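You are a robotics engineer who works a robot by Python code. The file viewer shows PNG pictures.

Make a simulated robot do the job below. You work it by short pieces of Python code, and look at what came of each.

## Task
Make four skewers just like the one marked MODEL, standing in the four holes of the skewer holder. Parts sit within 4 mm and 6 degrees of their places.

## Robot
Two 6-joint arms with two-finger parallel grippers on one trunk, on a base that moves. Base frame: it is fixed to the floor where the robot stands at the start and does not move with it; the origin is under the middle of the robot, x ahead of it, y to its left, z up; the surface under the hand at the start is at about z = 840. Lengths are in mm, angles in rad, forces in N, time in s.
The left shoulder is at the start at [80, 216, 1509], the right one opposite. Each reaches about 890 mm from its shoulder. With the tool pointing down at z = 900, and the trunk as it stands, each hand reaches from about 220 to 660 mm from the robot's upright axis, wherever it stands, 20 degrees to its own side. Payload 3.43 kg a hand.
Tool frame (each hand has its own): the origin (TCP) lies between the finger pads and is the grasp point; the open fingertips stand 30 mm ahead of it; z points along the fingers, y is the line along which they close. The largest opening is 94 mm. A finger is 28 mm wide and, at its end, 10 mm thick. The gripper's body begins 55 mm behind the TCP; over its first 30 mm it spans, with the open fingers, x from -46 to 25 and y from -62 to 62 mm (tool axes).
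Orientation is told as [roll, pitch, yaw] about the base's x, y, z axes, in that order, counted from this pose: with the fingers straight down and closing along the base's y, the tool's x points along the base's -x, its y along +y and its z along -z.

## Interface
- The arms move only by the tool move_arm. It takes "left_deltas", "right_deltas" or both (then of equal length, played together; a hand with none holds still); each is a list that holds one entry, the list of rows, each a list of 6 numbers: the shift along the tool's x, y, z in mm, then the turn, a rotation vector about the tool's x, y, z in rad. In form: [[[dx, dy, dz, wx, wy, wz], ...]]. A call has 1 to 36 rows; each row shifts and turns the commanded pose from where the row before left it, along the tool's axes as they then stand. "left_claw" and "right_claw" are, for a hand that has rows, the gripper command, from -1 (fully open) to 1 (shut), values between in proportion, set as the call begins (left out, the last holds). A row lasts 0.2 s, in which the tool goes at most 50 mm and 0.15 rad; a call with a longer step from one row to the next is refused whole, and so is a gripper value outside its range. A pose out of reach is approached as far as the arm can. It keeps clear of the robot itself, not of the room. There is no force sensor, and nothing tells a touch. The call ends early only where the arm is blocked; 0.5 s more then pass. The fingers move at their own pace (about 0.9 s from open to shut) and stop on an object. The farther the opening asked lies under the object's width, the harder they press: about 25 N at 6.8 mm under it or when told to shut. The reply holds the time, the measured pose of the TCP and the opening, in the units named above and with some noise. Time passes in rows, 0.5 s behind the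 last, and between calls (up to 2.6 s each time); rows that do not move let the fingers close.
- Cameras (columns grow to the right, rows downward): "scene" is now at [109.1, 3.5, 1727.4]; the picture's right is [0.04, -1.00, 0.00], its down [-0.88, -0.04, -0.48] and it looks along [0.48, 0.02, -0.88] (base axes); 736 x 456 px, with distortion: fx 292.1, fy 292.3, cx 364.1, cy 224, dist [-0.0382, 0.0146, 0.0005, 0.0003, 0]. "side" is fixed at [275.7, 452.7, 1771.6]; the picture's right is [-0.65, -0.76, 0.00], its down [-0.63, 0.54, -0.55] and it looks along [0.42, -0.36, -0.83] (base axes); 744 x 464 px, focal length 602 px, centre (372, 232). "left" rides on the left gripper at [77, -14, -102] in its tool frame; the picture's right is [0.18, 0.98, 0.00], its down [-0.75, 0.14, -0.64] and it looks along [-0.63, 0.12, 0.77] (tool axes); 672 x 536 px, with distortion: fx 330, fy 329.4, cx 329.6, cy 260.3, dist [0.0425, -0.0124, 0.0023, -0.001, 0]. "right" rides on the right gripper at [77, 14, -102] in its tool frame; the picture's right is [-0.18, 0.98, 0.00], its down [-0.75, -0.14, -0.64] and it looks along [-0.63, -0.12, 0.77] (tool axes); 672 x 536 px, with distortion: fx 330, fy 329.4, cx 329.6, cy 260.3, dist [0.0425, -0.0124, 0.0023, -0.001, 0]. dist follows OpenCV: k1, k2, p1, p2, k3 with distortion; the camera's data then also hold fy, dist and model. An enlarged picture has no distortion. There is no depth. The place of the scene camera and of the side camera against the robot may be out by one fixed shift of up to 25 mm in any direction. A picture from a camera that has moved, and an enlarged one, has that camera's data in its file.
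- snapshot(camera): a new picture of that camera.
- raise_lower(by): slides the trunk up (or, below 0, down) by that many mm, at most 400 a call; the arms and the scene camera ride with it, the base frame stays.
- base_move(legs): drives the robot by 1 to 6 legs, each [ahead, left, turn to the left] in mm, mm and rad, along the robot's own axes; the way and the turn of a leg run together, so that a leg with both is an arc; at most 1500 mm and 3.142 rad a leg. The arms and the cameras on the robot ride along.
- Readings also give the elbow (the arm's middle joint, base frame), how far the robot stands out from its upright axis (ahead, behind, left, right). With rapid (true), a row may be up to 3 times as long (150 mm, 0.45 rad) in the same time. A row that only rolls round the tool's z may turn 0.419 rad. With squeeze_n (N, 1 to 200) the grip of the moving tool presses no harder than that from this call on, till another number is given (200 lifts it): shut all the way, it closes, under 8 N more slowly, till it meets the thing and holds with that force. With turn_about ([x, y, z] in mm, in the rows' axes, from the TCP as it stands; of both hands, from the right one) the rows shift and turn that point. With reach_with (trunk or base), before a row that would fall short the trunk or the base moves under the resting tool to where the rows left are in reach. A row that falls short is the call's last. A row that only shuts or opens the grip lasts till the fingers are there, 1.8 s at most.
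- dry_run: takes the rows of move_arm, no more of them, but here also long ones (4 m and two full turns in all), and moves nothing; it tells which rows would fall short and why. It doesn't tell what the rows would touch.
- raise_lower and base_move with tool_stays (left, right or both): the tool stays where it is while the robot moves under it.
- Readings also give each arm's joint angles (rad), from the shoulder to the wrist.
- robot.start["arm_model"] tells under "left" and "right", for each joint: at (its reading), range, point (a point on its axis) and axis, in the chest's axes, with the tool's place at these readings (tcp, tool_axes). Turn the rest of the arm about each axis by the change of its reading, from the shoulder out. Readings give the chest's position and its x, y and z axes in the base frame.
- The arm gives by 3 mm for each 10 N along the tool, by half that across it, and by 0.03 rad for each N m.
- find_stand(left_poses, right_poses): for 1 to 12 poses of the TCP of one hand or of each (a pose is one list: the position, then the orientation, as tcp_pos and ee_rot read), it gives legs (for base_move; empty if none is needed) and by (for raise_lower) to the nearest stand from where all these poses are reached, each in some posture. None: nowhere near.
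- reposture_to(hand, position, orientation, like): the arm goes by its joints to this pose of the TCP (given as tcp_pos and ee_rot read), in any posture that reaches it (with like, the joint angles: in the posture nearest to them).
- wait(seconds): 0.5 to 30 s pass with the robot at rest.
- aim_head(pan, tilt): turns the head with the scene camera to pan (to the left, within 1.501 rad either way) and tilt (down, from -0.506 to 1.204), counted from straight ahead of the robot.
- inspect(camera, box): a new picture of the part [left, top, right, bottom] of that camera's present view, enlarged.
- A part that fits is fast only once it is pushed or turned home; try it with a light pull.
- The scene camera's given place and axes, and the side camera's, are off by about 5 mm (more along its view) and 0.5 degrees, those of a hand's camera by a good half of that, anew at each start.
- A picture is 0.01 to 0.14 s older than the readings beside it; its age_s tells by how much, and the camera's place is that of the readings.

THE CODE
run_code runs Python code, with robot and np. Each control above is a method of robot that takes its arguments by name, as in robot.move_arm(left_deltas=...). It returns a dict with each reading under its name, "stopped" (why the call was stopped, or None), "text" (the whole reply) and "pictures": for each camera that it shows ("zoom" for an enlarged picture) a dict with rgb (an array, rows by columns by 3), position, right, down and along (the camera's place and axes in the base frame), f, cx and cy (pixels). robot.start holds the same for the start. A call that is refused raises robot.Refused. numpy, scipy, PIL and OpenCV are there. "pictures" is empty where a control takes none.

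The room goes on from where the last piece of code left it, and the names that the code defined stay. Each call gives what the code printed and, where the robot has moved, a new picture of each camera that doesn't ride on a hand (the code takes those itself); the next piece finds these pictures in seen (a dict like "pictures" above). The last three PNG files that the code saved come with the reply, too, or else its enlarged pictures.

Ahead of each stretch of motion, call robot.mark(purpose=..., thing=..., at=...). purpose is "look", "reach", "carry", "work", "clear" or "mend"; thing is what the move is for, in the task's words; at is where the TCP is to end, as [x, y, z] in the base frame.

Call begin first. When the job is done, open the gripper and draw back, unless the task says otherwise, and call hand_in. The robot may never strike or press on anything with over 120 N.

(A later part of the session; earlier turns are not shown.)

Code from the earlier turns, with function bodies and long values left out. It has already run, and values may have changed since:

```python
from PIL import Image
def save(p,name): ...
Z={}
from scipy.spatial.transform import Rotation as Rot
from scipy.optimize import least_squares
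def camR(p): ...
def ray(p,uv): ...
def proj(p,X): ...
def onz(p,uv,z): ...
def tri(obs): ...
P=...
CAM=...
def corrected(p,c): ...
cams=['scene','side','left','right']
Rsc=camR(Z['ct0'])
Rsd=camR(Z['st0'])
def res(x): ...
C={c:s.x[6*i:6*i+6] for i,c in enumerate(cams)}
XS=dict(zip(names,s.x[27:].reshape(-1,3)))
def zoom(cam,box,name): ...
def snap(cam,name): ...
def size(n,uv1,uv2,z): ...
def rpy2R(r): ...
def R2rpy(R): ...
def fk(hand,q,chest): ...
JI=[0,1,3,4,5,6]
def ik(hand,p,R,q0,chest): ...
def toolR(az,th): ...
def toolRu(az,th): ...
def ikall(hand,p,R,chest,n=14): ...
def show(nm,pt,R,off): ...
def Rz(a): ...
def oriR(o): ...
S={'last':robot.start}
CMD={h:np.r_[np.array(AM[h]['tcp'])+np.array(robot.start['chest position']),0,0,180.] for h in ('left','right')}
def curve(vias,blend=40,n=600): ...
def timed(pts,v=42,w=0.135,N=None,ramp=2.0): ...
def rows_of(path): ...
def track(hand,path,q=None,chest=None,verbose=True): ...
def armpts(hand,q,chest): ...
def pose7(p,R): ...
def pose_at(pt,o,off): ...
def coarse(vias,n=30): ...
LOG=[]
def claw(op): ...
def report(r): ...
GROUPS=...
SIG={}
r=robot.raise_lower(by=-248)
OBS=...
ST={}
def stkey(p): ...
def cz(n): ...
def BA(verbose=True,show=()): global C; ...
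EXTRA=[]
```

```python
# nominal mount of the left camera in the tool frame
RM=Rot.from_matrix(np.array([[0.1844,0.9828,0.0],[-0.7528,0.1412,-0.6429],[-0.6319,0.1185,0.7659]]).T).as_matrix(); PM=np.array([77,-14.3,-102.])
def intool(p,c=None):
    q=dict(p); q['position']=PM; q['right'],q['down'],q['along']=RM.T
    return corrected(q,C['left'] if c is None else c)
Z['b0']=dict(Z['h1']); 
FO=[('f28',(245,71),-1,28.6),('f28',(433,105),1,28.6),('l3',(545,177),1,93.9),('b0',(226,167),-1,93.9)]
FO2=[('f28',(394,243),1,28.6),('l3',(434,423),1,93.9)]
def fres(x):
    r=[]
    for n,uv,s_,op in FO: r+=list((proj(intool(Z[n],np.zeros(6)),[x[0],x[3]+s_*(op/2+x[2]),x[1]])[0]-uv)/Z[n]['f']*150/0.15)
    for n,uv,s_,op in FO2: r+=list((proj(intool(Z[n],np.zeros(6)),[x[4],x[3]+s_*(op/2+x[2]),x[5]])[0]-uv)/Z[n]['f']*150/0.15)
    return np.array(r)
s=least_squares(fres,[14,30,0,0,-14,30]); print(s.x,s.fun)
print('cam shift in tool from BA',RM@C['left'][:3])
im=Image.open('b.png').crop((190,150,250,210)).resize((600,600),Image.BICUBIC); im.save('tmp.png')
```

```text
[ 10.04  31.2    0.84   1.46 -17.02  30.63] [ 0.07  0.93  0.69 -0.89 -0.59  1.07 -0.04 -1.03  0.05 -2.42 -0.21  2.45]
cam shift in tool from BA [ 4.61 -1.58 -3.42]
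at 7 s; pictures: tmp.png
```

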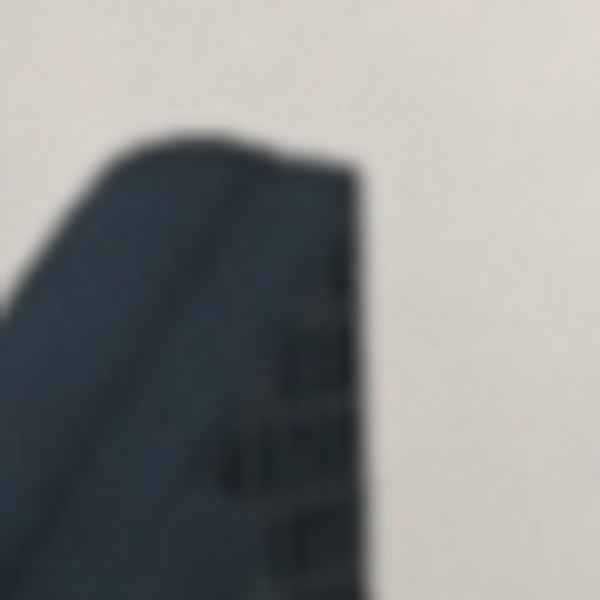

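```python
def fing(Cc):
    r=[]
    for L,sx in ((FO,1),(FO2,-1)):
        for n,uv,s_,op in L: r+=list((proj(intool(Z[n],Cc['left']),[sx*13.5,s_*(op/2+0.8),29.4])[0]-uv)/Z[n]['f']*150/0.35)
    return np.array(r)
EXTRA=[fing]
OBS+=[('N1','h1a',(184,263)),('N1','h1s',(339.5,250)),('Bar_a','h1a',(150,211)),('Bar_a','h1s',(367,243))]
OBS=[o for o in OBS if o[0] not in('N1',)]
BA(show=['H1','H4','Mtip','W1','R3','Y1','B1','G4','G3','G2','G1','T4','T1','Pl','Bar_a']); print(fing(C), RM@C['left'][:3])
# bar end: top and foot of the near corner
top=XS['Bar_a']; o,d=ray(cz('h1a'),(156,185)); t=np.dot(top[:2]-o[:2],d[:2])/np.dot(d[:2],d[:2]); print('bar foot',o+t*d)
print('bar far corner',onz(cz('h1a'),(148,243),top[2]))
# table level from the model stand's foot and the holder plate
for nm,uv in (('Mb',(527,343)),('Mc',(395,415))):
    top=XS[nm]; o,d=ray(cz('m_sc'),uv); t=np.dot(top[:2]-o[:2],d[:2])/np.dot(d[:2],d[:2]); print('stand foot',top,o+t*d)
for j in '1234': v=XS['G'+j]-XS['T'+j]; print(j,np.linalg.norm(v),np.degrees(np.arctan2(v[1],v[0])),v[2])
```

```text
scene [ 2.38 -3.87  6.33] [-0.5   0.29  0.3 ] +- [2.47 2.92 1.84] [0.19 0.14 0.09]
side [-2.76  1.52  5.36] [-0.34  0.01 -0.14] +- [2.61 2.09 1.7 ] [0.13 0.15 0.09]
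left [-0.5  -2.18 -3.64] [-0.16 -0.12  0.01] +- [0.29 0.46 0.6 ] [0.16 0.09 0.07]
right [1.85 1.35 4.37] [-0.2  -0.19  0.03] +- [1.43 1.57 1.54] [0.24 0.19 0.11]
  res ('Mc', 'a', (337, 370)) [-0.7  -2.07]
  res ('Bnrb', 'ch0', (603, 280)) [-2.04  0.65]
  res ('Bnr', 'sh0', (622, 117)) [ 0.08 -2.73]
  res ('W1', 'st0', (369.5, 66)) [0.07 2.02]
rms 0.6241341302804637
H1 [808.13 431.23 880.12] +- [1.28 1.08 1.18]
H4 [780.69 222.05 880.15] +- [1.13 0.85 1.15]
Mtip [ 540.85  414.34 1041.11] +- [1.07 0.94 1.3 ]
W1 [ 693.34 -207.43  867.53] +- [1.24 0.64 0.95]
R3 [ 705.22 -135.04  865.59] +- [1.17 0.62 0.94]
Y1 [695.5  -60.6  869.76] +- [1.11 0.63 0.92]
B1 [647.71  92.55 859.61] +- [0.99 0.74 0.89]
G4 [ 585.89 -219.51  861.22] +- [1.18 0.63 0.99]
G3 [ 589.59 -174.56  861.39] +- [1.14 0.6  0.96]
G2 [ 593.48 -129.72  861.34] +- [1.11 0.62 0.95]
G1 [597.15 -85.12 861.26] +- [1.08 0.65 0.93]
T4 [ 460.72 -210.72  858.85] +- [1.2 1.2 1.5]
T1 [472.79 -75.75 858.78] +- [1.09 0.96 1.49]
Pl [759.29 490.26 851.02] +- [1.33 1.13 1.26]
Bar_a [ 624.6  -243.39  852.37] +- [1.3  0.7  1.11]
[ 0.07  0.63  0.27 -0.24 -0.07  0.55 -0.07 -0.12  0.   -1.94 -0.17  0.11] [ 3.85 -1.24 -1.39]
bar foot [ 624.65 -242.92  844.39]
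bar far corner [ 633.46 -243.6   852.37]
stand foot [516.69 355.02 878.02] [516.55 355.18 840.42]
stand foot [476.49 410.34 877.84] [476.9  409.98 840.43]
1 124.73243665761638 -4.308715514943628 2.48145479088339
2 125.20746955701654 -4.116825169765023 2.572242264209308
3 125.04197399902016 -3.9736435253708384 2.5870389229932016
4 125.5027197149179 -4.0172688734590745 2.3722411794865366
at 7 s; pictures: none, as the robot has not moved
```

```python
def toolpose(n):
    "true tool pose that belongs to picture n of the left camera"
    p=Z[n]; R=camR(p)@RM.T; return np.array(p['position'])+ST.get(stkey(p),0)-R@PM, R
def check_rows(rows):
    a=np.array(rows); assert len(a)<=36,len(a)
    assert np.linalg.norm(a[:,:3],axis=1).max()<=49.9 and np.linalg.norm(a[:,3:],axis=1).max()<=0.1499,(np.linalg.norm(a[:,:3],axis=1).max(),np.linalg.norm(a[:,3:],axis=1).max())
def run(path,op=None,pre=0,dry=True,**kw):
    rows=[[0.]*6]*pre+rows_of(path); check_rows(rows)
    if dry:
        d=robot.dry_run(left_deltas=[rows])['text']
        assert 'every row is in reach' in d,d
    if op is not None: kw['left_claw']=claw(op)
    r=robot.move_arm(left_deltas=[rows],**kw); CMD['left']=path[-1].copy(); report(r); return r
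def grip(op,**kw):
    r=robot.move_arm(left_deltas=[[[0.]*6]],left_claw=claw(op),**kw); report(r); return r
p,R=toolpose('h1'); print(p,p-CMD['left'][:3])
hs=np.array([np.cos(np.radians(-4.7)),np.sin(np.radians(-4.7)),0])
def skewer_grasp(j): return np.r_[(XS['G%d'%j]+15.5*hs)[:2],880.6]
tg=CMD['left'].copy(); tg[:3]+=skewer_grasp(4)-p; print(tg)
via=tg+[0,0,35,0,0,0]
robot.mark(purpose='reach',thing='skewer',at=[float(x) for x in tg[:3]])
run(timed(curve([CMD['left'],via,tg],blend=15),v=22))
snap('left','g4'); zoom('left',[230,60,450,300],'g4a'); zoom('side',[470,140,594,217],'g4s')
```

```text
[ 594.22 -221.89  949.68] [-1.78 -0.39 -0.32]
[ 603.12 -220.39  880.92   -4.7    25.    180.  ]
t 9.0 stopped None tcp [ 602.4 -220.9  879.4] err [-0.72 -0.51 -1.52] rot err deg [-0.17 -0.2   0.16] open 28.6 chest [-0.7, 0.6, 1263.6]
at 9 s; pictures: scene, side, g4.png, g4a.png, g4s.png
```

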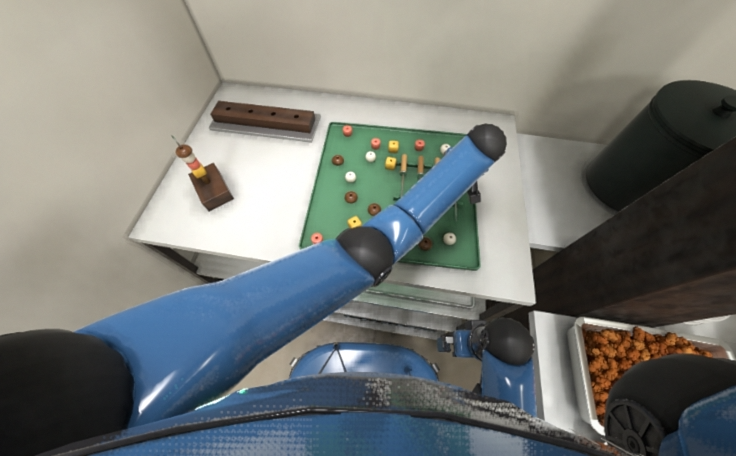

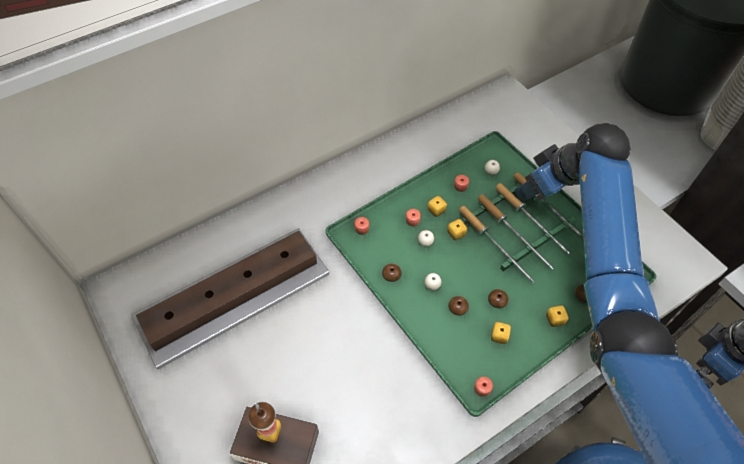

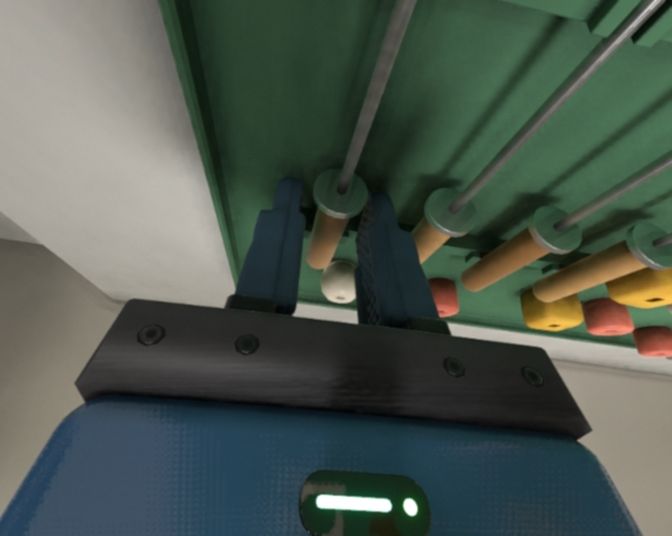

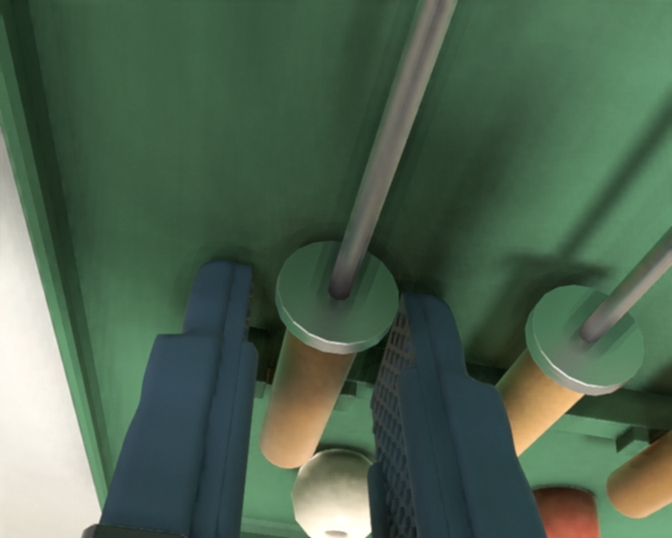

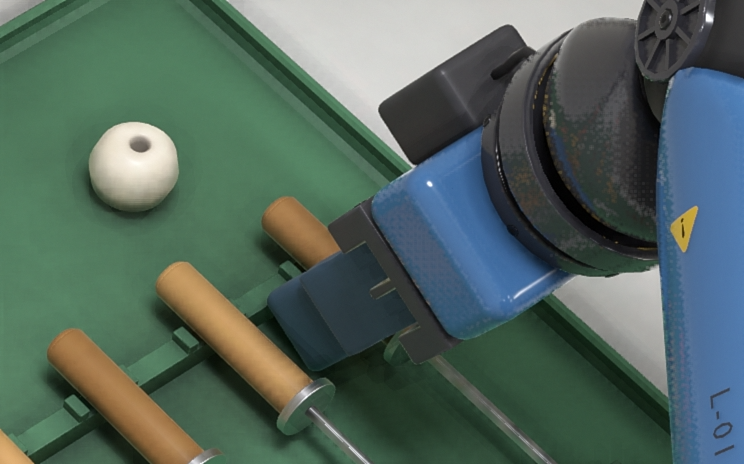

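```python
from scipy.ndimage import map_coordinates, gaussian_filter
from PIL import ImageDraw
def basis(u):
    u=u/np.linalg.norm(u); a=np.cross(u,[0.3,0.9,0.1]); a/=np.linalg.norm(a); return a,np.cross(u,a)
def circle(c,u,r,ang):
    a,b=basis(u); return c+r*(np.cos(ang)[:,None]*a+np.sin(ang)[:,None]*b)
def arc(p,c,u,r,a0,a1,n=24):
    "circle about u; angle 0 lies toward the camera"
    v=np.array(p['position'])-c; a=v-u*(v@u); a/=np.linalg.norm(a); b=np.cross(u,a); t=np.radians(np.linspace(a0,a1,n))
    return c+r*(np.cos(t)[:,None]*a+np.sin(t)[:,None]*b)
def silh(p,c,u,r,s0,s1,side,n=14):
    v=np.array(p['position'])-c; a=v-u*(v@u); D=np.linalg.norm(a); a/=D; b=np.cross(u,a); k=r/D
    return c+r*(k*a+side*np.sqrt(1-k*k)*b)+np.linspace(s0,s1,n)[:,None]*u
def smooth(p):
    if 'sm' not in p: p['sm']=gaussian_filter(p['rgb'].astype(float),(1.0,1.0,0))
    return p['sm']
def find_edges(img,uv,w,thr=2.0):
    t=np.gradient(uv,axis=0); t/=np.linalg.norm(t,axis=1)[:,None]; nrm=np.c_[-t[:,1],t[:,0]]
    ss=np.arange(-w,w+.01,0.5); out=[];ok=[]
    for q,n_,tt in zip(uv,nrm,t):
        prof=0
        for k in (-2,-1,0,1,2):
            xy=q+ss[:,None]*n_+k*tt; prof=prof+np.stack([map_coordinates(img[...,c],[xy[:,1],xy[:,0]],order=1,mode='nearest') for c in range(3)],1)/5
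        g=np.linalg.norm(np.gradient(prof,0.5,axis=0),axis=1); gw=g*np.exp(-0.5*(ss/(w*0.9))**2); i=int(np.argmax(gw))
        good=0<i<len(ss)-1 and g[i]>thr and 2<q[0]<img.shape[1]-3 and 2<q[1]<img.shape[0]-3
        d=ss[i]
        if good:
            lo_,hi_=max(i-4,0),min(i+5,len(ss)); ww=np.clip(g[lo_:hi_]-0.6*g[i],0,None); d=(ww*ss[lo_:hi_]).sum()/ww.sum()
        out.append(q+d*n_); ok.append(good)
    return np.array(out),nrm,np.array(ok)
def edge_fit(x0,contours,prior=None,ws=(10,5,3),draw=None,thr=2.0):
    "contours(x) -> list of (picture, Nx3 points)"
    x=np.array(x0,float)
    for w in ws:
        E=[find_edges(smooth(Z[p['name']]),proj(p,X),w,thr) for p,X in contours(x)]
        def res(x):
            r=[((proj(p,X)-e)*n_).sum(1)[ok]/0.7 for (p,X),(e,n_,ok) in zip(contours(x),E)]
            if prior is not None: r.append(prior(x))
            return np.concatenate(r)
        s=least_squares(res,x,loss='cauchy',x_scale='jac'); x=s.x
    if draw:
        ims={}
        for (p,X),(e,n_,ok) in zip(contours(x),E):
            if p['name'] not in ims: ims[p['name']]=Image.fromarray(Z[p['name']]['rgb']).convert('RGB')
            d=ImageDraw.Draw(ims[p['name']])
            for q in proj(p,X): d.ellipse([q[0]-1,q[1]-1,q[0]+1,q[1]+1],fill=(0,255,255))
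            for q in e[ok]: d.point(tuple(q),fill=(255,0,0))
        sheet(list(ims.values()),draw)
    return x,float(np.median(np.abs(s.fun))*0.7),sum(int(e[2].sum()) for e in E)
def sheet(ims,name,cols=2):
    w=max(i.width for i in ims);h=max(i.height for i in ims); c=min(cols,len(ims)); o=Image.new('RGB',(w*c,h*((len(ims)+c-1)//c)))
    for k,i in enumerate(ims): o.paste(i,(w*(k%c),h*(k//c)))
    o.save(name+'.png')
def W_(n): q=cz(n); q['name']=n; return q
def T_(n): q=intool(Z[n]); q['name']=n; return q
def udir(az,el): a_,e_=np.radians([az,el]); return np.array([np.cos(a_)*np.cos(e_),np.sin(a_)*np.cos(e_),np.sin(e_)])
# skewer 4 on the rack, seen from two hand poses and from the side
def cont(x):
    G=x[:3]; u=udir(x[3],x[4]); rg,rh,rr,L=x[5:9]; out=[]
    for n,dx in (('h1a',0),('g4a',1),('h1s',2)):
        p=W_(n)
        if dx==1: p['position']=p['position']+x[9:12]
        if dx==2: p['position']=p['position']+x[12:15]
        out.append((p,arc(p,G,u,rg,100,165,10)));out.append((p,arc(p,G,u,rg,195,260,10)))
        out.append((p,arc(p,G-3*u,u,rg,-70,70,16)))
        for sd in (-1,1):
            out.append((p,silh(p,G,u,rr,16,(22,60,60)[dx],sd))); out.append((p,silh(p,G,u,rh,(-12,-22,-8)[dx],-58,sd)))
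        out.append((p,arc(p,G-L*u,u,rh-0.3,-60,60,12)))
    return out
x,m,k=edge_fit(np.r_[XS['G4'],175.3,0,10.2,7,1.75,64,np.zeros(6)],cont,prior=lambda x:x[9:]/0.7,draw='fit')
print(x,m,k)
p,R=toolpose('g4'); print('guard in tool',R.T@(x[:3]-p-x[9:12]),R.T@udir(x[3],x[4]),'tcp',p+x[9:12])
```

```text
[ 586.65 -219.69  860.21  175.06    0.3    10.53    7.07    1.97   63.23   -0.07   -0.74    0.13    0.09    0.29   -0.17] 0.1592041460239037 274
guard in tool [21.52 -0.16 10.48] [ 0.9   0.01 -0.43] tcp [ 601.69 -220.66  878.8 ]
at 9 s; pictures: fit.png
```

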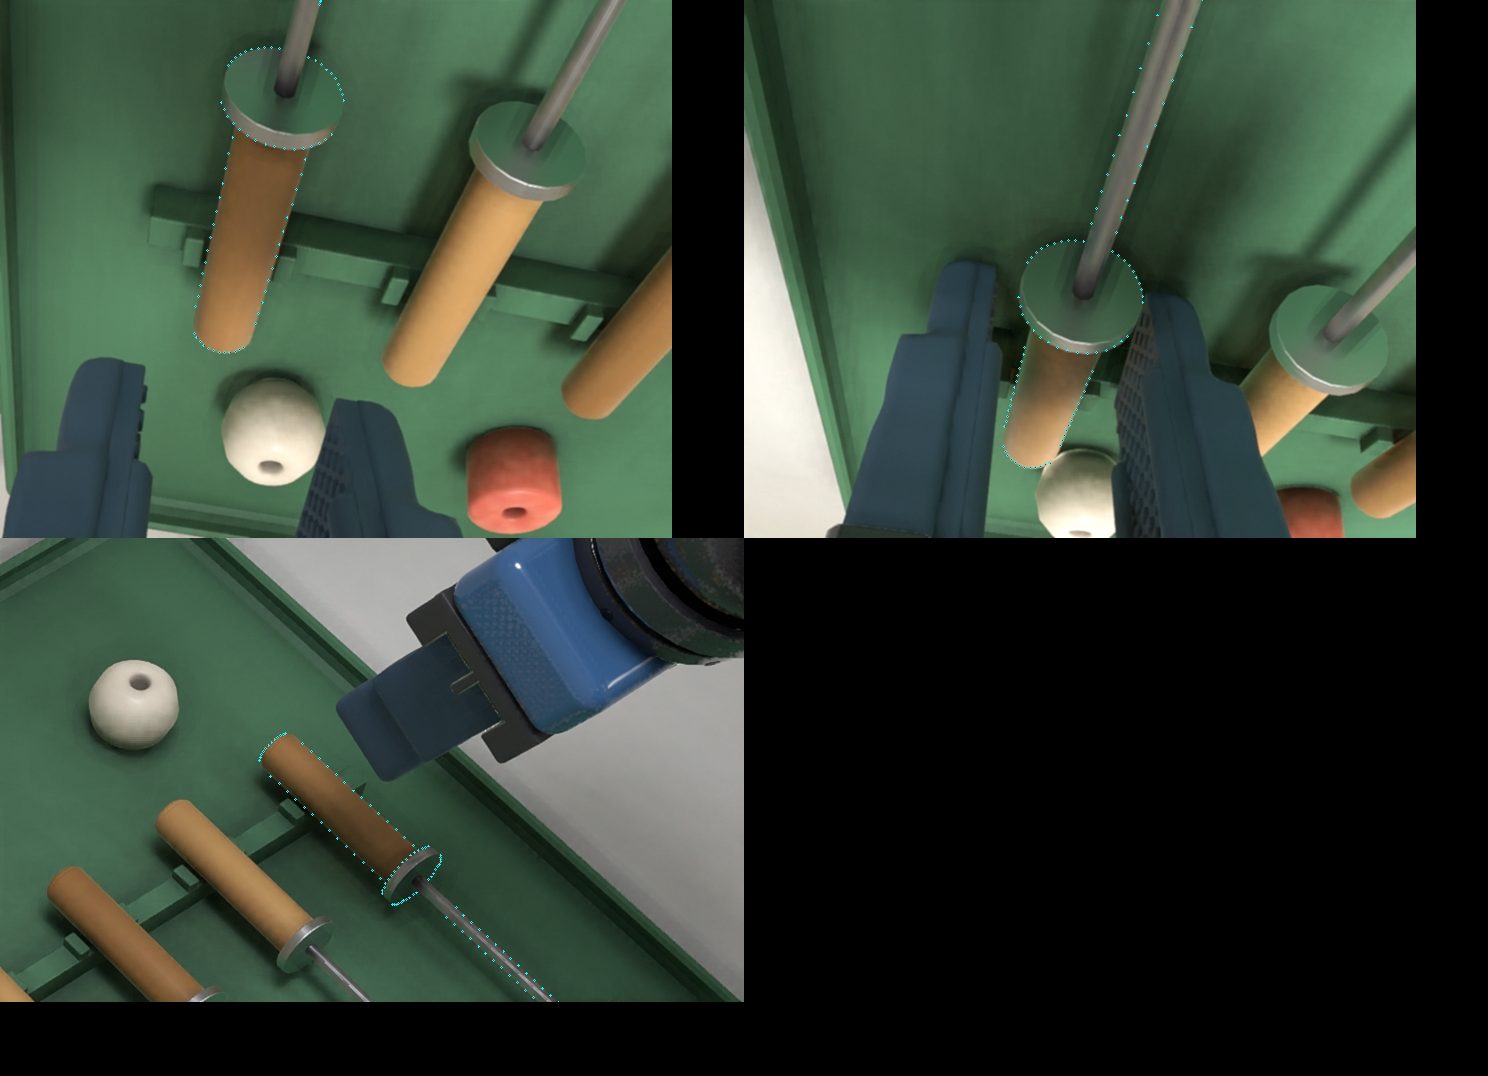

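```python
robot.mark(purpose='reach',thing='skewer',at=[float(x) for x in CMD['left'][:3]+[0,0,1]])
run(np.array([CMD['left'],CMD['left']+[0.3,0,1,0,0,0]]),op=0,dry=False)
zoom('left',[250,100,430,300],'c4a')
def box(x0,x1,y0,y1,z0,z1,n=(3,5,3)): return np.array(np.meshgrid(*[np.linspace(a_,b_,k) for (a_,b_),k in zip(((x0,x1),(y0,y1),(z0,z1)),n)])).reshape(3,-1).T
def hand_pts(op):
    f=np.r_[box(-14,14,op/2,op/2+10,14,30,(3,2,3)),box(-14,14,op/2,op/2+18,-55,14,(3,2,6))]
    return np.r_[f,f*[1,-1,1],box(-25,25,-55,55,-85,-55,(4,9,3)),box(-50,-25,-30,30,-125,-70,(2,4,4)),box(-40,40,-42,42,-140,-100,(4,4,3)),box(58,98,-34,6,-125,-92,(4,4,3))]
STAND=[]   # (x,y,top of the pieces) of the skewers that stand in the holder
def seg_d(P,c,z0,z1,r):
    d=np.hypot(P[:,0]-c[0],P[:,1]-c[1])-r; dz=np.maximum(P[:,2]-z1,z0-P[:,2])
    return np.where((d>0)&(dz>0),np.hypot(d,dz),np.maximum(d,dz))
def box_d(P,c,az,hx,hy,z1):
    q=(P-np.r_[c[:2],0])@Rz(az); d=np.c_[np.abs(q[:,0])-hx,np.abs(q[:,1])-hy,q[:,2]-z1]
    return np.linalg.norm(np.maximum(d,0),axis=1)+np.minimum(d.max(1),0)
LEFT={k for k in P}; RACK={1,2,3,4}
def clear(path,op,held=None,skip=(),q=None):
    Q=track('left',path,q=q); chest=np.array(S['last']['chest position']); best={}
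    def put(k,v,i):
        if k not in best or v<best[k][0]: best[k]=(round(float(v)),i)
    fine=np.array([np.interp(np.arange(0,len(path)-.99,1/3),np.arange(len(path)),np.c_[path,Q][:,k]) for k in range(13)]).T
    for i,f in enumerate(fine):
        p,qq=f[:6],f[6:]; R=oriR(p[3:]); _,_,pts=fk('left',qq,chest)
        sets={'hand':(hand_pts(op)@R.T+p[:3],0),'arm':(np.r_[np.linspace(pts[4],pts[5],16),np.linspace(pts[5],pts[6],4)],46),'elbow':(np.linspace(pts[3],pts[4],4),58)}
        if held is not None: sets['held']=(held[0]@R.T+p[:3],held[1])
        for nm,(X,rad) in sets.items():
            put(nm+'/model',min(seg_d(X,XS['Mtip'],840,1004,21).min(),seg_d(X,XS['Mtip'],840,1042,2).min())-rad,i/3)
            put(nm+'/holder',box_d(X,(XS['H1']+XS['H4'])/2,-7.5,30,150,880).min()-rad,i/3)
            ov=X[X[:,0]>270]
            if len(ov): put(nm+'/tray',ov[:,2].min()-844-rad,i/3)
            for k,(sx,sy,zt) in enumerate(STAND):
                if k not in skip: put(nm+'/sk%d'%k,min(seg_d(X,(sx,sy),840,zt,20 if zt>920 else 10.5).min(),seg_d(X,(sx,sy),840,1042,2).min())-rad,i/3)
            for k in LEFT:
                if k not in skip: put(nm+'/'+k,seg_d(X,XS[k],840,XS[k][2],{'Y':19,'B':17.5,'W':14.5,'R':13.5}[k[0]]).min()-rad,i/3)
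            put(nm+'/shelf',(1365-X[:,2].max()-rad),i/3)
    print({k:(v[0],round(v[1],1)) for k,v in sorted(best.items(),key=lambda kv:kv[1][0]) if v[0]<45})
    return Q
def skfit(n,x0,draw=None,rod=(16,55),extra=None):
    def cont(x):
        G=x[:3]; u=udir(x[3],x[4]); p=T_(n); out=[(p,arc(p,G,u,10.5,100,165,10)),(p,arc(p,G,u,10.5,195,260,10)),(p,arc(p,G-3*u,u,10.5,-35,35,12))]
        for sd in (-1,1): out.append((p,silh(p,G,u,2.0,rod[0],rod[1],sd)))
        out.append((p,arc(p,G-63.2*u,u,6.75,-15,70,14)))
        return out
    return edge_fit(x0,cont,draw=draw)
print(skfit('c4a',[21.5,0,11.3,0,-25.3],draw='fit',rod=(16,32)))
```

```text
t 9.7 stopped None tcp [ 602.8 -219.8  880.6] err [-0.62  0.59 -1.32] rot err deg [-0.17 -0.2   0.1 ] open 23.9 chest [-0.7, 0.6, 1263.6]
(array([ 21.95,   0.16,  10.72,   0.27, -25.39]), 0.15722489416936092, 74)
at 10 s; pictures: scene, side, c4a.png, fit.png
```

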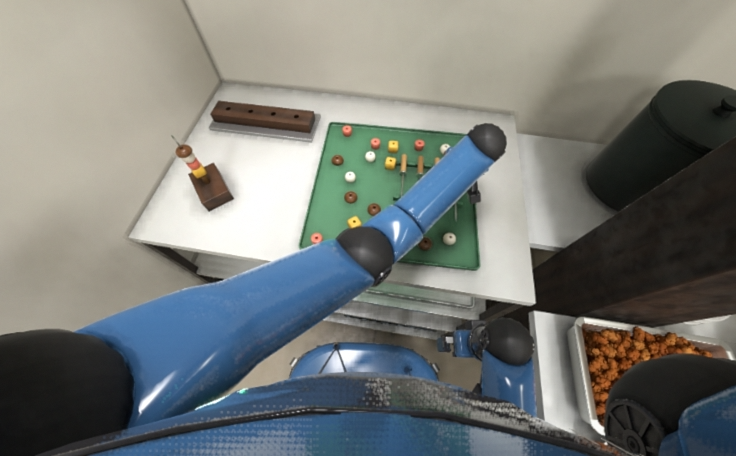

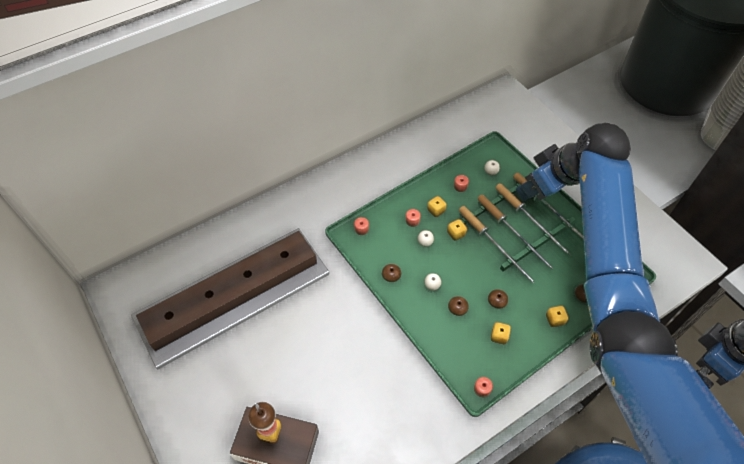

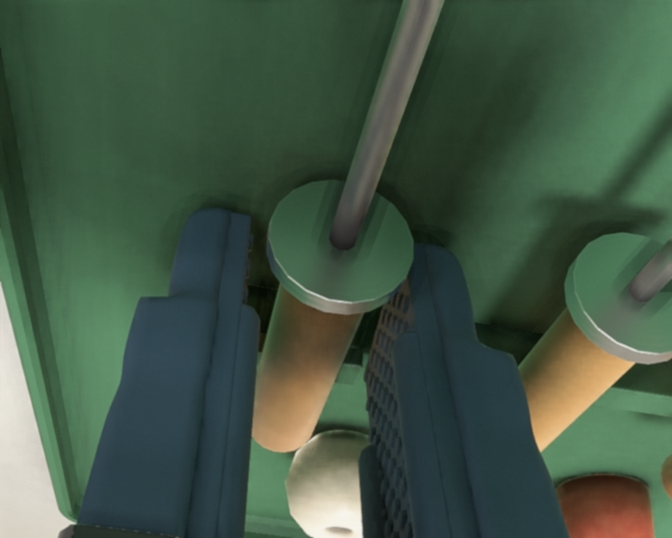

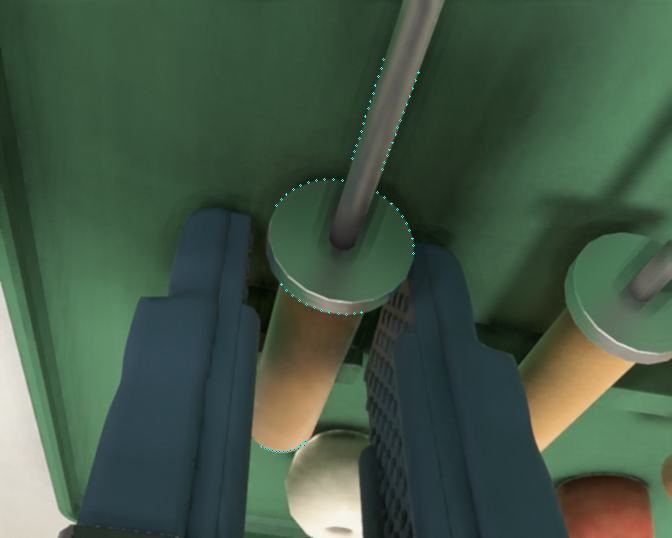

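```python
zoom('left',[250,100,430,300],'c4b'); zoom('side',[490,160,570,210],'c4s')
r=robot.snapshot(camera='left'); print(r['text'],r['taken'],r['pictures']['left']['position'],Z['c4a']['position'])
```

```text
taken  [ 488.5 -225.3  940.8] [ 488.5 -225.3  940.8]
at 10 s; pictures: c4b.png, c4s.png
```

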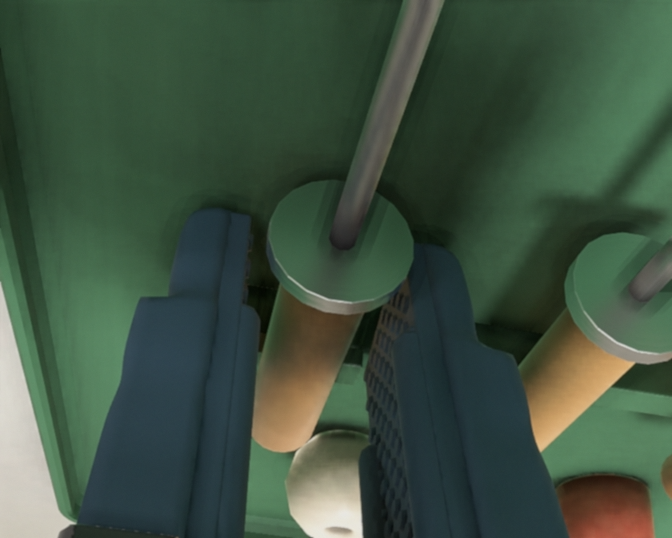

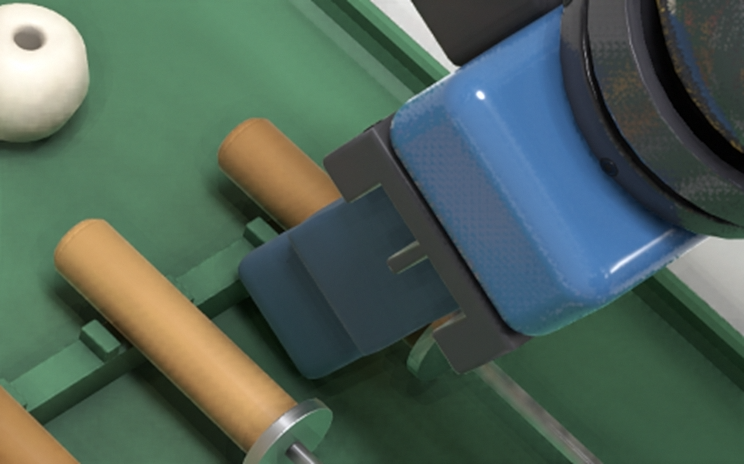

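```python
G=np.array([586.65,-219.69,860.2]); hs=udir(-4.94,0); ls=np.cross([0,0,1],hs)
def sk(X): return np.array([(X-G)@hs,(X-G)@ls,X[2]])
p=cz('h1a')
for foot,top in (((394,266),(391,277)),((411,268),(408,279)),((587,304),(585,315)),((605,307),(602,318))):
    F=onz(p,foot,853.2); o,d=ray(p,top); t=np.dot(F[:2]-o[:2],d[:2])/np.dot(d[:2],d[:2]); print('peg foot',sk(F),'top',sk(o+t*d))
print('bar edge',sk(onz(p,(340,255),853.2)),sk(onz(p,(340,287),853.2)))
print('peg far',sk(onz(p,(381,302),857)))
pt,R=toolpose('c4a'); print('far corner',sk(pt+R@[-14,12,30]),'low corner',sk(pt+R@[14,12,30]),'cmd-based',sk(CMD['left'][:3]+[-1.4,-0.3,-1.5]+R@[-14,12,30]))
for n in ('c4a','c4b'):
    o,d=ray(T_(n),(249.5,215)); print(n,Z[n]['age_s'],o+d*(13.5-o[0])/d[0])
zoom('left',[280,205,380,285],'c4c')
```

```text
peg foot [ 40.83  33.93 853.2 ] top [ 41.03  33.34 856.33]
peg foot [ 40.46  37.69 853.2 ] top [ 40.68  37.08 856.32]
peg foot [ 40.9   79.21 853.2 ] top [ 41.25  78.66 856.21]
peg foot [ 40.75  83.46 853.2 ] top [ 41.23  82.74 856.14]
bar edge [ 40.71  21.65 853.2 ] [ 49.96  24.35 853.2 ]
peg far [ 48.2   33.48 857.  ]
far corner [ 41.04  12.83 859.97] low corner [ 15.71  12.63 848.06] cmd-based [ 40.76  12.41 859.19]
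c4a 0.044 [ 13.5  -12.88  30.  ]
c4b 0.044 [ 13.5  -12.88  30.  ]
at 10 s; pictures: c4c.png
```

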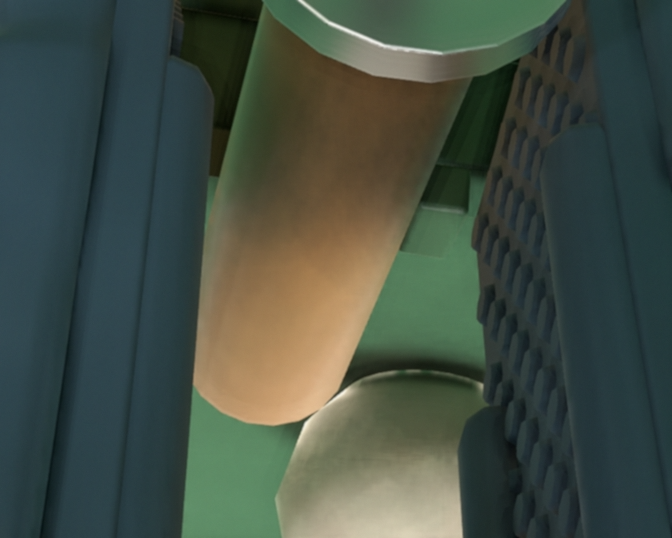

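```python
grip(0)
zoom('left',[250,100,430,300],'c4b')
```

```text
t 10.0 stopped None tcp [ 602.8 -219.8  880.6] err [-0.62  0.59 -1.32] rot err deg [-0.17 -0.2   0.1 ] open 23.9 chest [-0.7, 0.6, 1263.6]
at 10 s; pictures: scene, side, c4b.png
```

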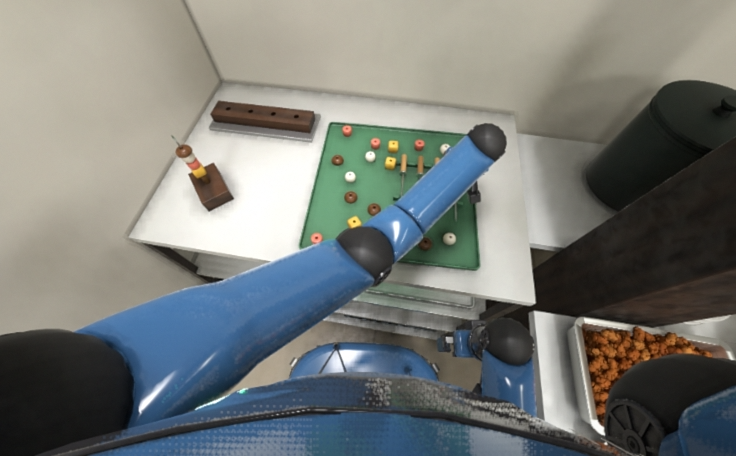

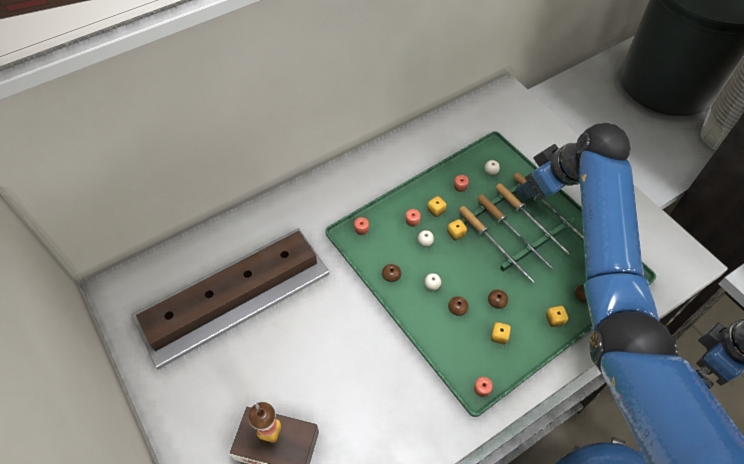

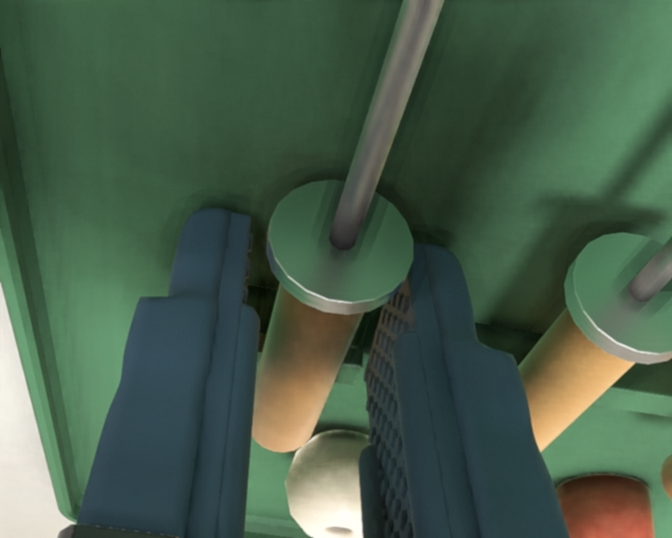

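```python
def overlay(n,polys,p=None,scale=1):
    p=p or cz(n); im=Image.fromarray(Z[n]['rgb']).convert('RGB'); d=ImageDraw.Draw(im)
    for X,col in polys:
        uv=proj(p,np.array(X)); d.line([tuple(q) for q in uv],fill=col,width=1)
    return im
def skw(s_,l,z): return np.r_[(G+s_*hs+l*ls)[:2],z]
pt,R=toolpose('c4a'); pt=pt+np.array([-0.2,-0.7,-0.6])
polys=[]
for sg in (1,-1):
    polys.append(([skw(40.9,sg*7.7,856.3),skw(40.9,sg*11.7,856.3),skw(49,sg*11.7,856.3),skw(49,sg*7.7,856.3),skw(40.9,sg*7.7,856.3),skw(40.9,sg*7.7,853.2),skw(40.9,sg*11.7,853.2)],'red'))
    polys.append(([pt+R@[14,sg*12,0],pt+R@[14,sg*12,30],pt+R@[-14,sg*12,30],pt+R@[-14,sg*12,0]],'cyan'))
polys.append(([pt+R@[14,22,15],pt+R@[14,22,30],pt+R@[-14,22,30],pt+R@[-14,22,15]],'yellow'))
polys.append(([skw(40.9,52.7,856.3),skw(40.9,56.7,856.3),skw(49,56.7,856.3),skw(49,52.7,856.3),skw(40.9,52.7,856.3)],'red'))
pc=cz('c4c'); pc['position']=pc['position']+np.array([-0.2,-0.7,-0.6])
sheet([overlay('c4c',polys,pc),overlay('c4s',polys)],'fit')
```

```text
at 10 s; pictures: fit.png
```

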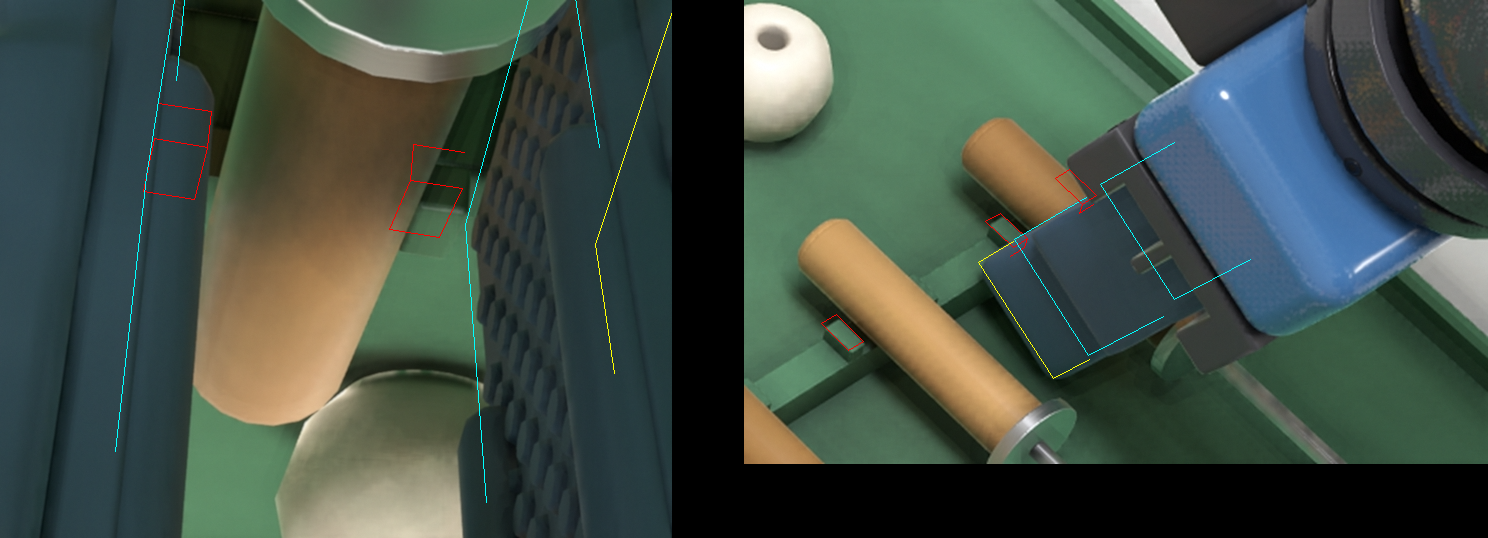

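```python
tg=CMD['left'].copy(); tg[:3]+=-1.6*hs+[0,0,3.0]
robot.mark(purpose='mend',thing='skewer',at=[float(x) for x in tg[:3]])
run(np.array([CMD['left'],tg]),op=28,pre=1,dry=False)
grip(0)
zoom('left',[250,100,430,300],'c4b')
print(skfit('c4b',[21.5,0,14,0,-25.3],draw='fit',rod=(16,32)))
```

```text
t 11.1 stopped None tcp [ 599.9 -220.5  882.9] err [-1.93 -0.25 -2.02] rot err deg [-0.17 -0.2   0.1 ] open 27.5 chest [-0.9, 0.7, 1263.6]
t 11.8 stopped None tcp [ 600.1 -220.6  882.7] err [-1.73 -0.35 -2.22] rot err deg [-0.17 -0.2   0.1 ] open 12.6 chest [-0.7, 0.7, 1263.6]
(array([ 21.66,  -0.02,  14.53,   0.05, -24.95]), 0.29029663039424, 65)
at 12 s; pictures: scene, side, c4b.png, fit.png
```

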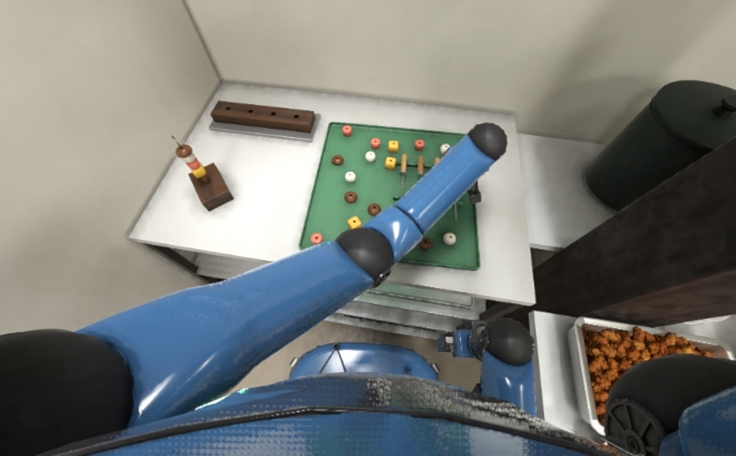

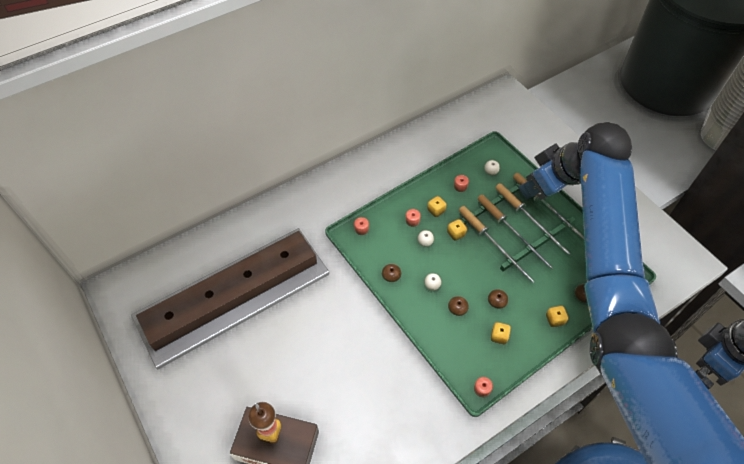

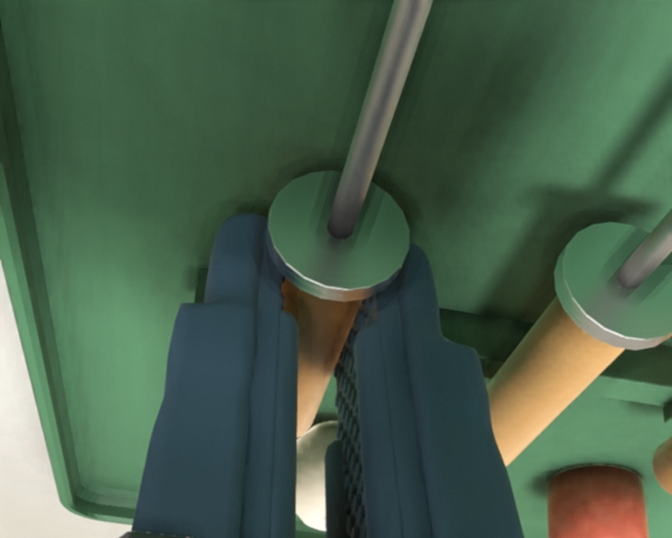

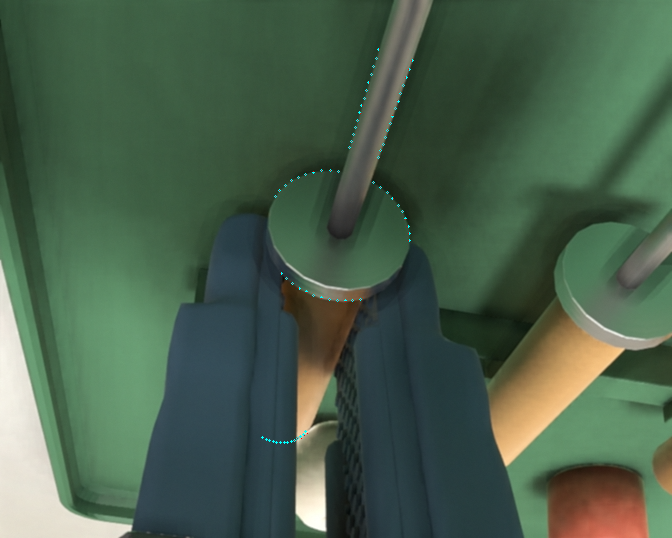

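```python
SK=np.array([21.66,0,14.53,0.05,-25.2])
def sk_pts(x): return x[:3]+np.linspace(-63,127,20)[:,None]*udir(x[3],x[4])
def butt(x): return x[:3]-63.2*udir(x[3],x[4])
def ins_pose(H,az,x,h,lat=0,roll=360):
    o=[az,90+x[4],roll]; R=oriR(o); return np.r_[XS[H]+[0,0,h]-lat*R[:,1]-R@butt(x),o]
c0=CMD['left']; tg=ins_pose('H1',45,SK,30,8)
pl=curve([c0,c0+[0,0,55,0,0,0],tg+[-12,-25,45,0,0,0],tg],blend=[25,30])
path=timed(pl); Q=clear(path,14,held=(sk_pts(SK),7)); print(Q[::2][:,JI]); print(robot.dry_run(left_deltas=[rows_of(path)])['text']); print(tg)
```

```text
left rows 26 ik err 0.01 limit margin [1.09 1.31 0.89 2.1  0.39 0.65] max dq 0.16 end [ 0.13  0.71  1.09 -0.77 -0.92 -2.3 ]
{'hand/tray': (8, 0.0), 'held/tray': (11, 0.0), 'held/holder': (23, 26.0), 'held/W1': (24, 0.7), 'held/W4': (30, 1.0)}
[[-0.78  0.83  0.92 -0.28 -1.42  0.69]
 [-0.77  0.85  1.02 -0.28 -1.53  0.65]
 [-0.71  0.76  1.24 -0.32 -1.61  0.33]
 [-0.63  0.68  1.39 -0.36 -1.62  0.02]
 [-0.56  0.62  1.49 -0.4  -1.61 -0.29]
 [-0.47  0.58  1.56 -0.44 -1.58 -0.6 ]
 [-0.39  0.55  1.6  -0.47 -1.53 -0.9 ]
 [-0.3   0.54  1.61 -0.5  -1.48 -1.18]
 [-0.22  0.54  1.6  -0.53 -1.41 -1.46]
 [-0.14  0.56  1.56 -0.57 -1.33 -1.72]
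 [-0.06  0.58  1.49 -0.61 -1.25 -1.96]
 [ 0.02  0.63  1.4  -0.66 -1.16 -2.19]
 [ 0.09  0.68  1.24 -0.73 -1.04 -2.36]
 [ 0.13  0.71  1.09 -0.77 -0.92 -2.3 ]]
every row is in reach
[786.69 421.04 959.91  45.    64.8  360.  ]
at 12 s; pictures: scene, side
```

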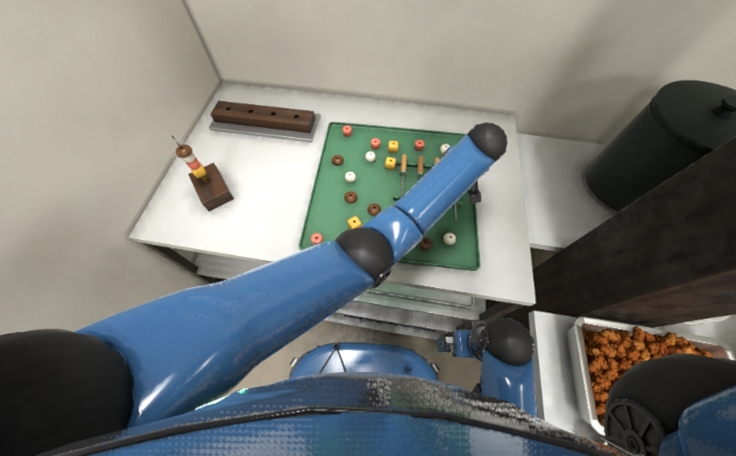

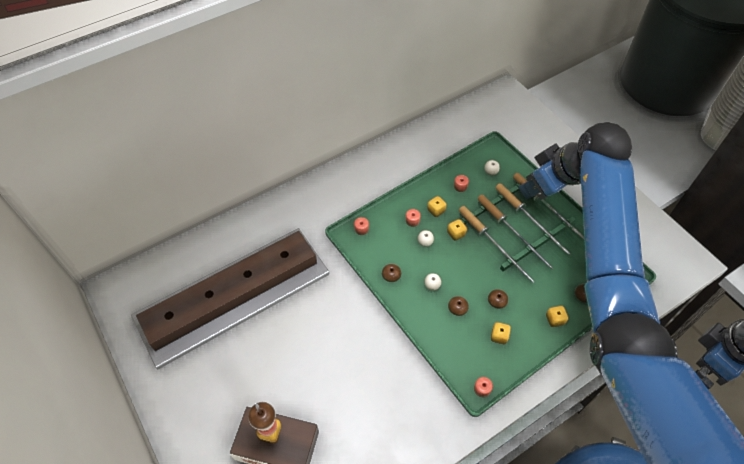

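```python
def zoom_at(cam,X,name,half=None,mag=6):
    p=corrected(robot.snapshot(camera=cam)['pictures'][cam],C[cam]); uv=proj(p,X)[0]; H_,W=p['rgb'].shape[:2]
    hw,hh=W/mag/2,H_/mag/2; u=float(np.clip(uv[0],hw,W-hw)); v=float(np.clip(uv[1],hh,H_-hh))
    r=robot.inspect(camera=cam,box=[int(round(u-hw)),int(round(v-hh)),int(round(u+hw)),int(round(v+hh))]); q=r['pictures']['zoom']; Z[name]=q; CAM[name]=cam; return q
zoom_at('scene',(XS['H1']+XS['H4'])/2,'hc1'); zoom_at('side',(XS['H1']+XS['H2'])/2,'hs1'); zoom_at('side',(XS['H3']+XS['H4'])/2,'hs2')
XS['H3']=(XS['H2']+XS['H4'])/2
UP=np.array([0,0,1.])
def hole_fit(n,H,r=7.5,p=None,draw=None,arcs=((0,350),)):
    p=p or W_(n)
    def cont(x): return [(p,arc(p,np.r_[x[:2],XS[H][2]],UP,x[2],a0,a1,30)) for a0,a1 in arcs]
    x,m,k=edge_fit(np.r_[XS[H][:2],r],cont,draw=draw,thr=0.8); return np.r_[x[:2],XS[H][2]],x[2],m,k,p
for n,hs_ in (('hc1','1234'),('hs1','12'),('hs2','34'),('h0b','4')):
    for j in hs_:
        X,r_,m,k,p=hole_fit(n,'H'+j); print(n,j,X,round(r_,2),round(m,2),k)
        if n!='h0b': OBS.append(('H'+j,n,tuple(proj(p,X)[0]))); SIG[n]=0.3
robot.mark(purpose='carry',thing='skewer',at=[float(x) for x in tg[:3]])
run(path,dry=False)
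snap('left','i1'); zoom('left',[250,100,430,330],'i1a')
zoom_at('side',XS['H1']+[0,0,80],'i1s',mag=4); save(Z['i1s'],'i1s.png')
```

```text
hc1 1 [809.36 431.74 880.12] 7.38 0.03 30
hc1 2 [800.22 361.89 880.16] 7.39 0.04 30
hc1 3 [791.15 292.11 880.16] 7.39 0.03 30
hc1 4 [782.11 222.37 880.15] 7.38 0.03 30
hs1 1 [807.97 430.99 880.12] 7.49 0.06 30
hs1 2 [798.9  361.35 880.16] 7.49 0.09 30
hs2 3 [789.88 291.69 880.16] 7.47 0.07 30
hs2 4 [780.86 222.04 880.15] 7.47 0.07 30
h0b 4 [780.67 221.65 880.15] 7.31 0.08 30
t 17.5 stopped None tcp [785.6 422.3 956.7] err [-1.09  1.26 -3.21] rot err deg [ 0.04 -0.04 -0.16] open 12.6 chest [-0.8, 0.7, 1263.6]
at 17 s; pictures: scene, side, i1.png, i1a.png, i1s.png
```

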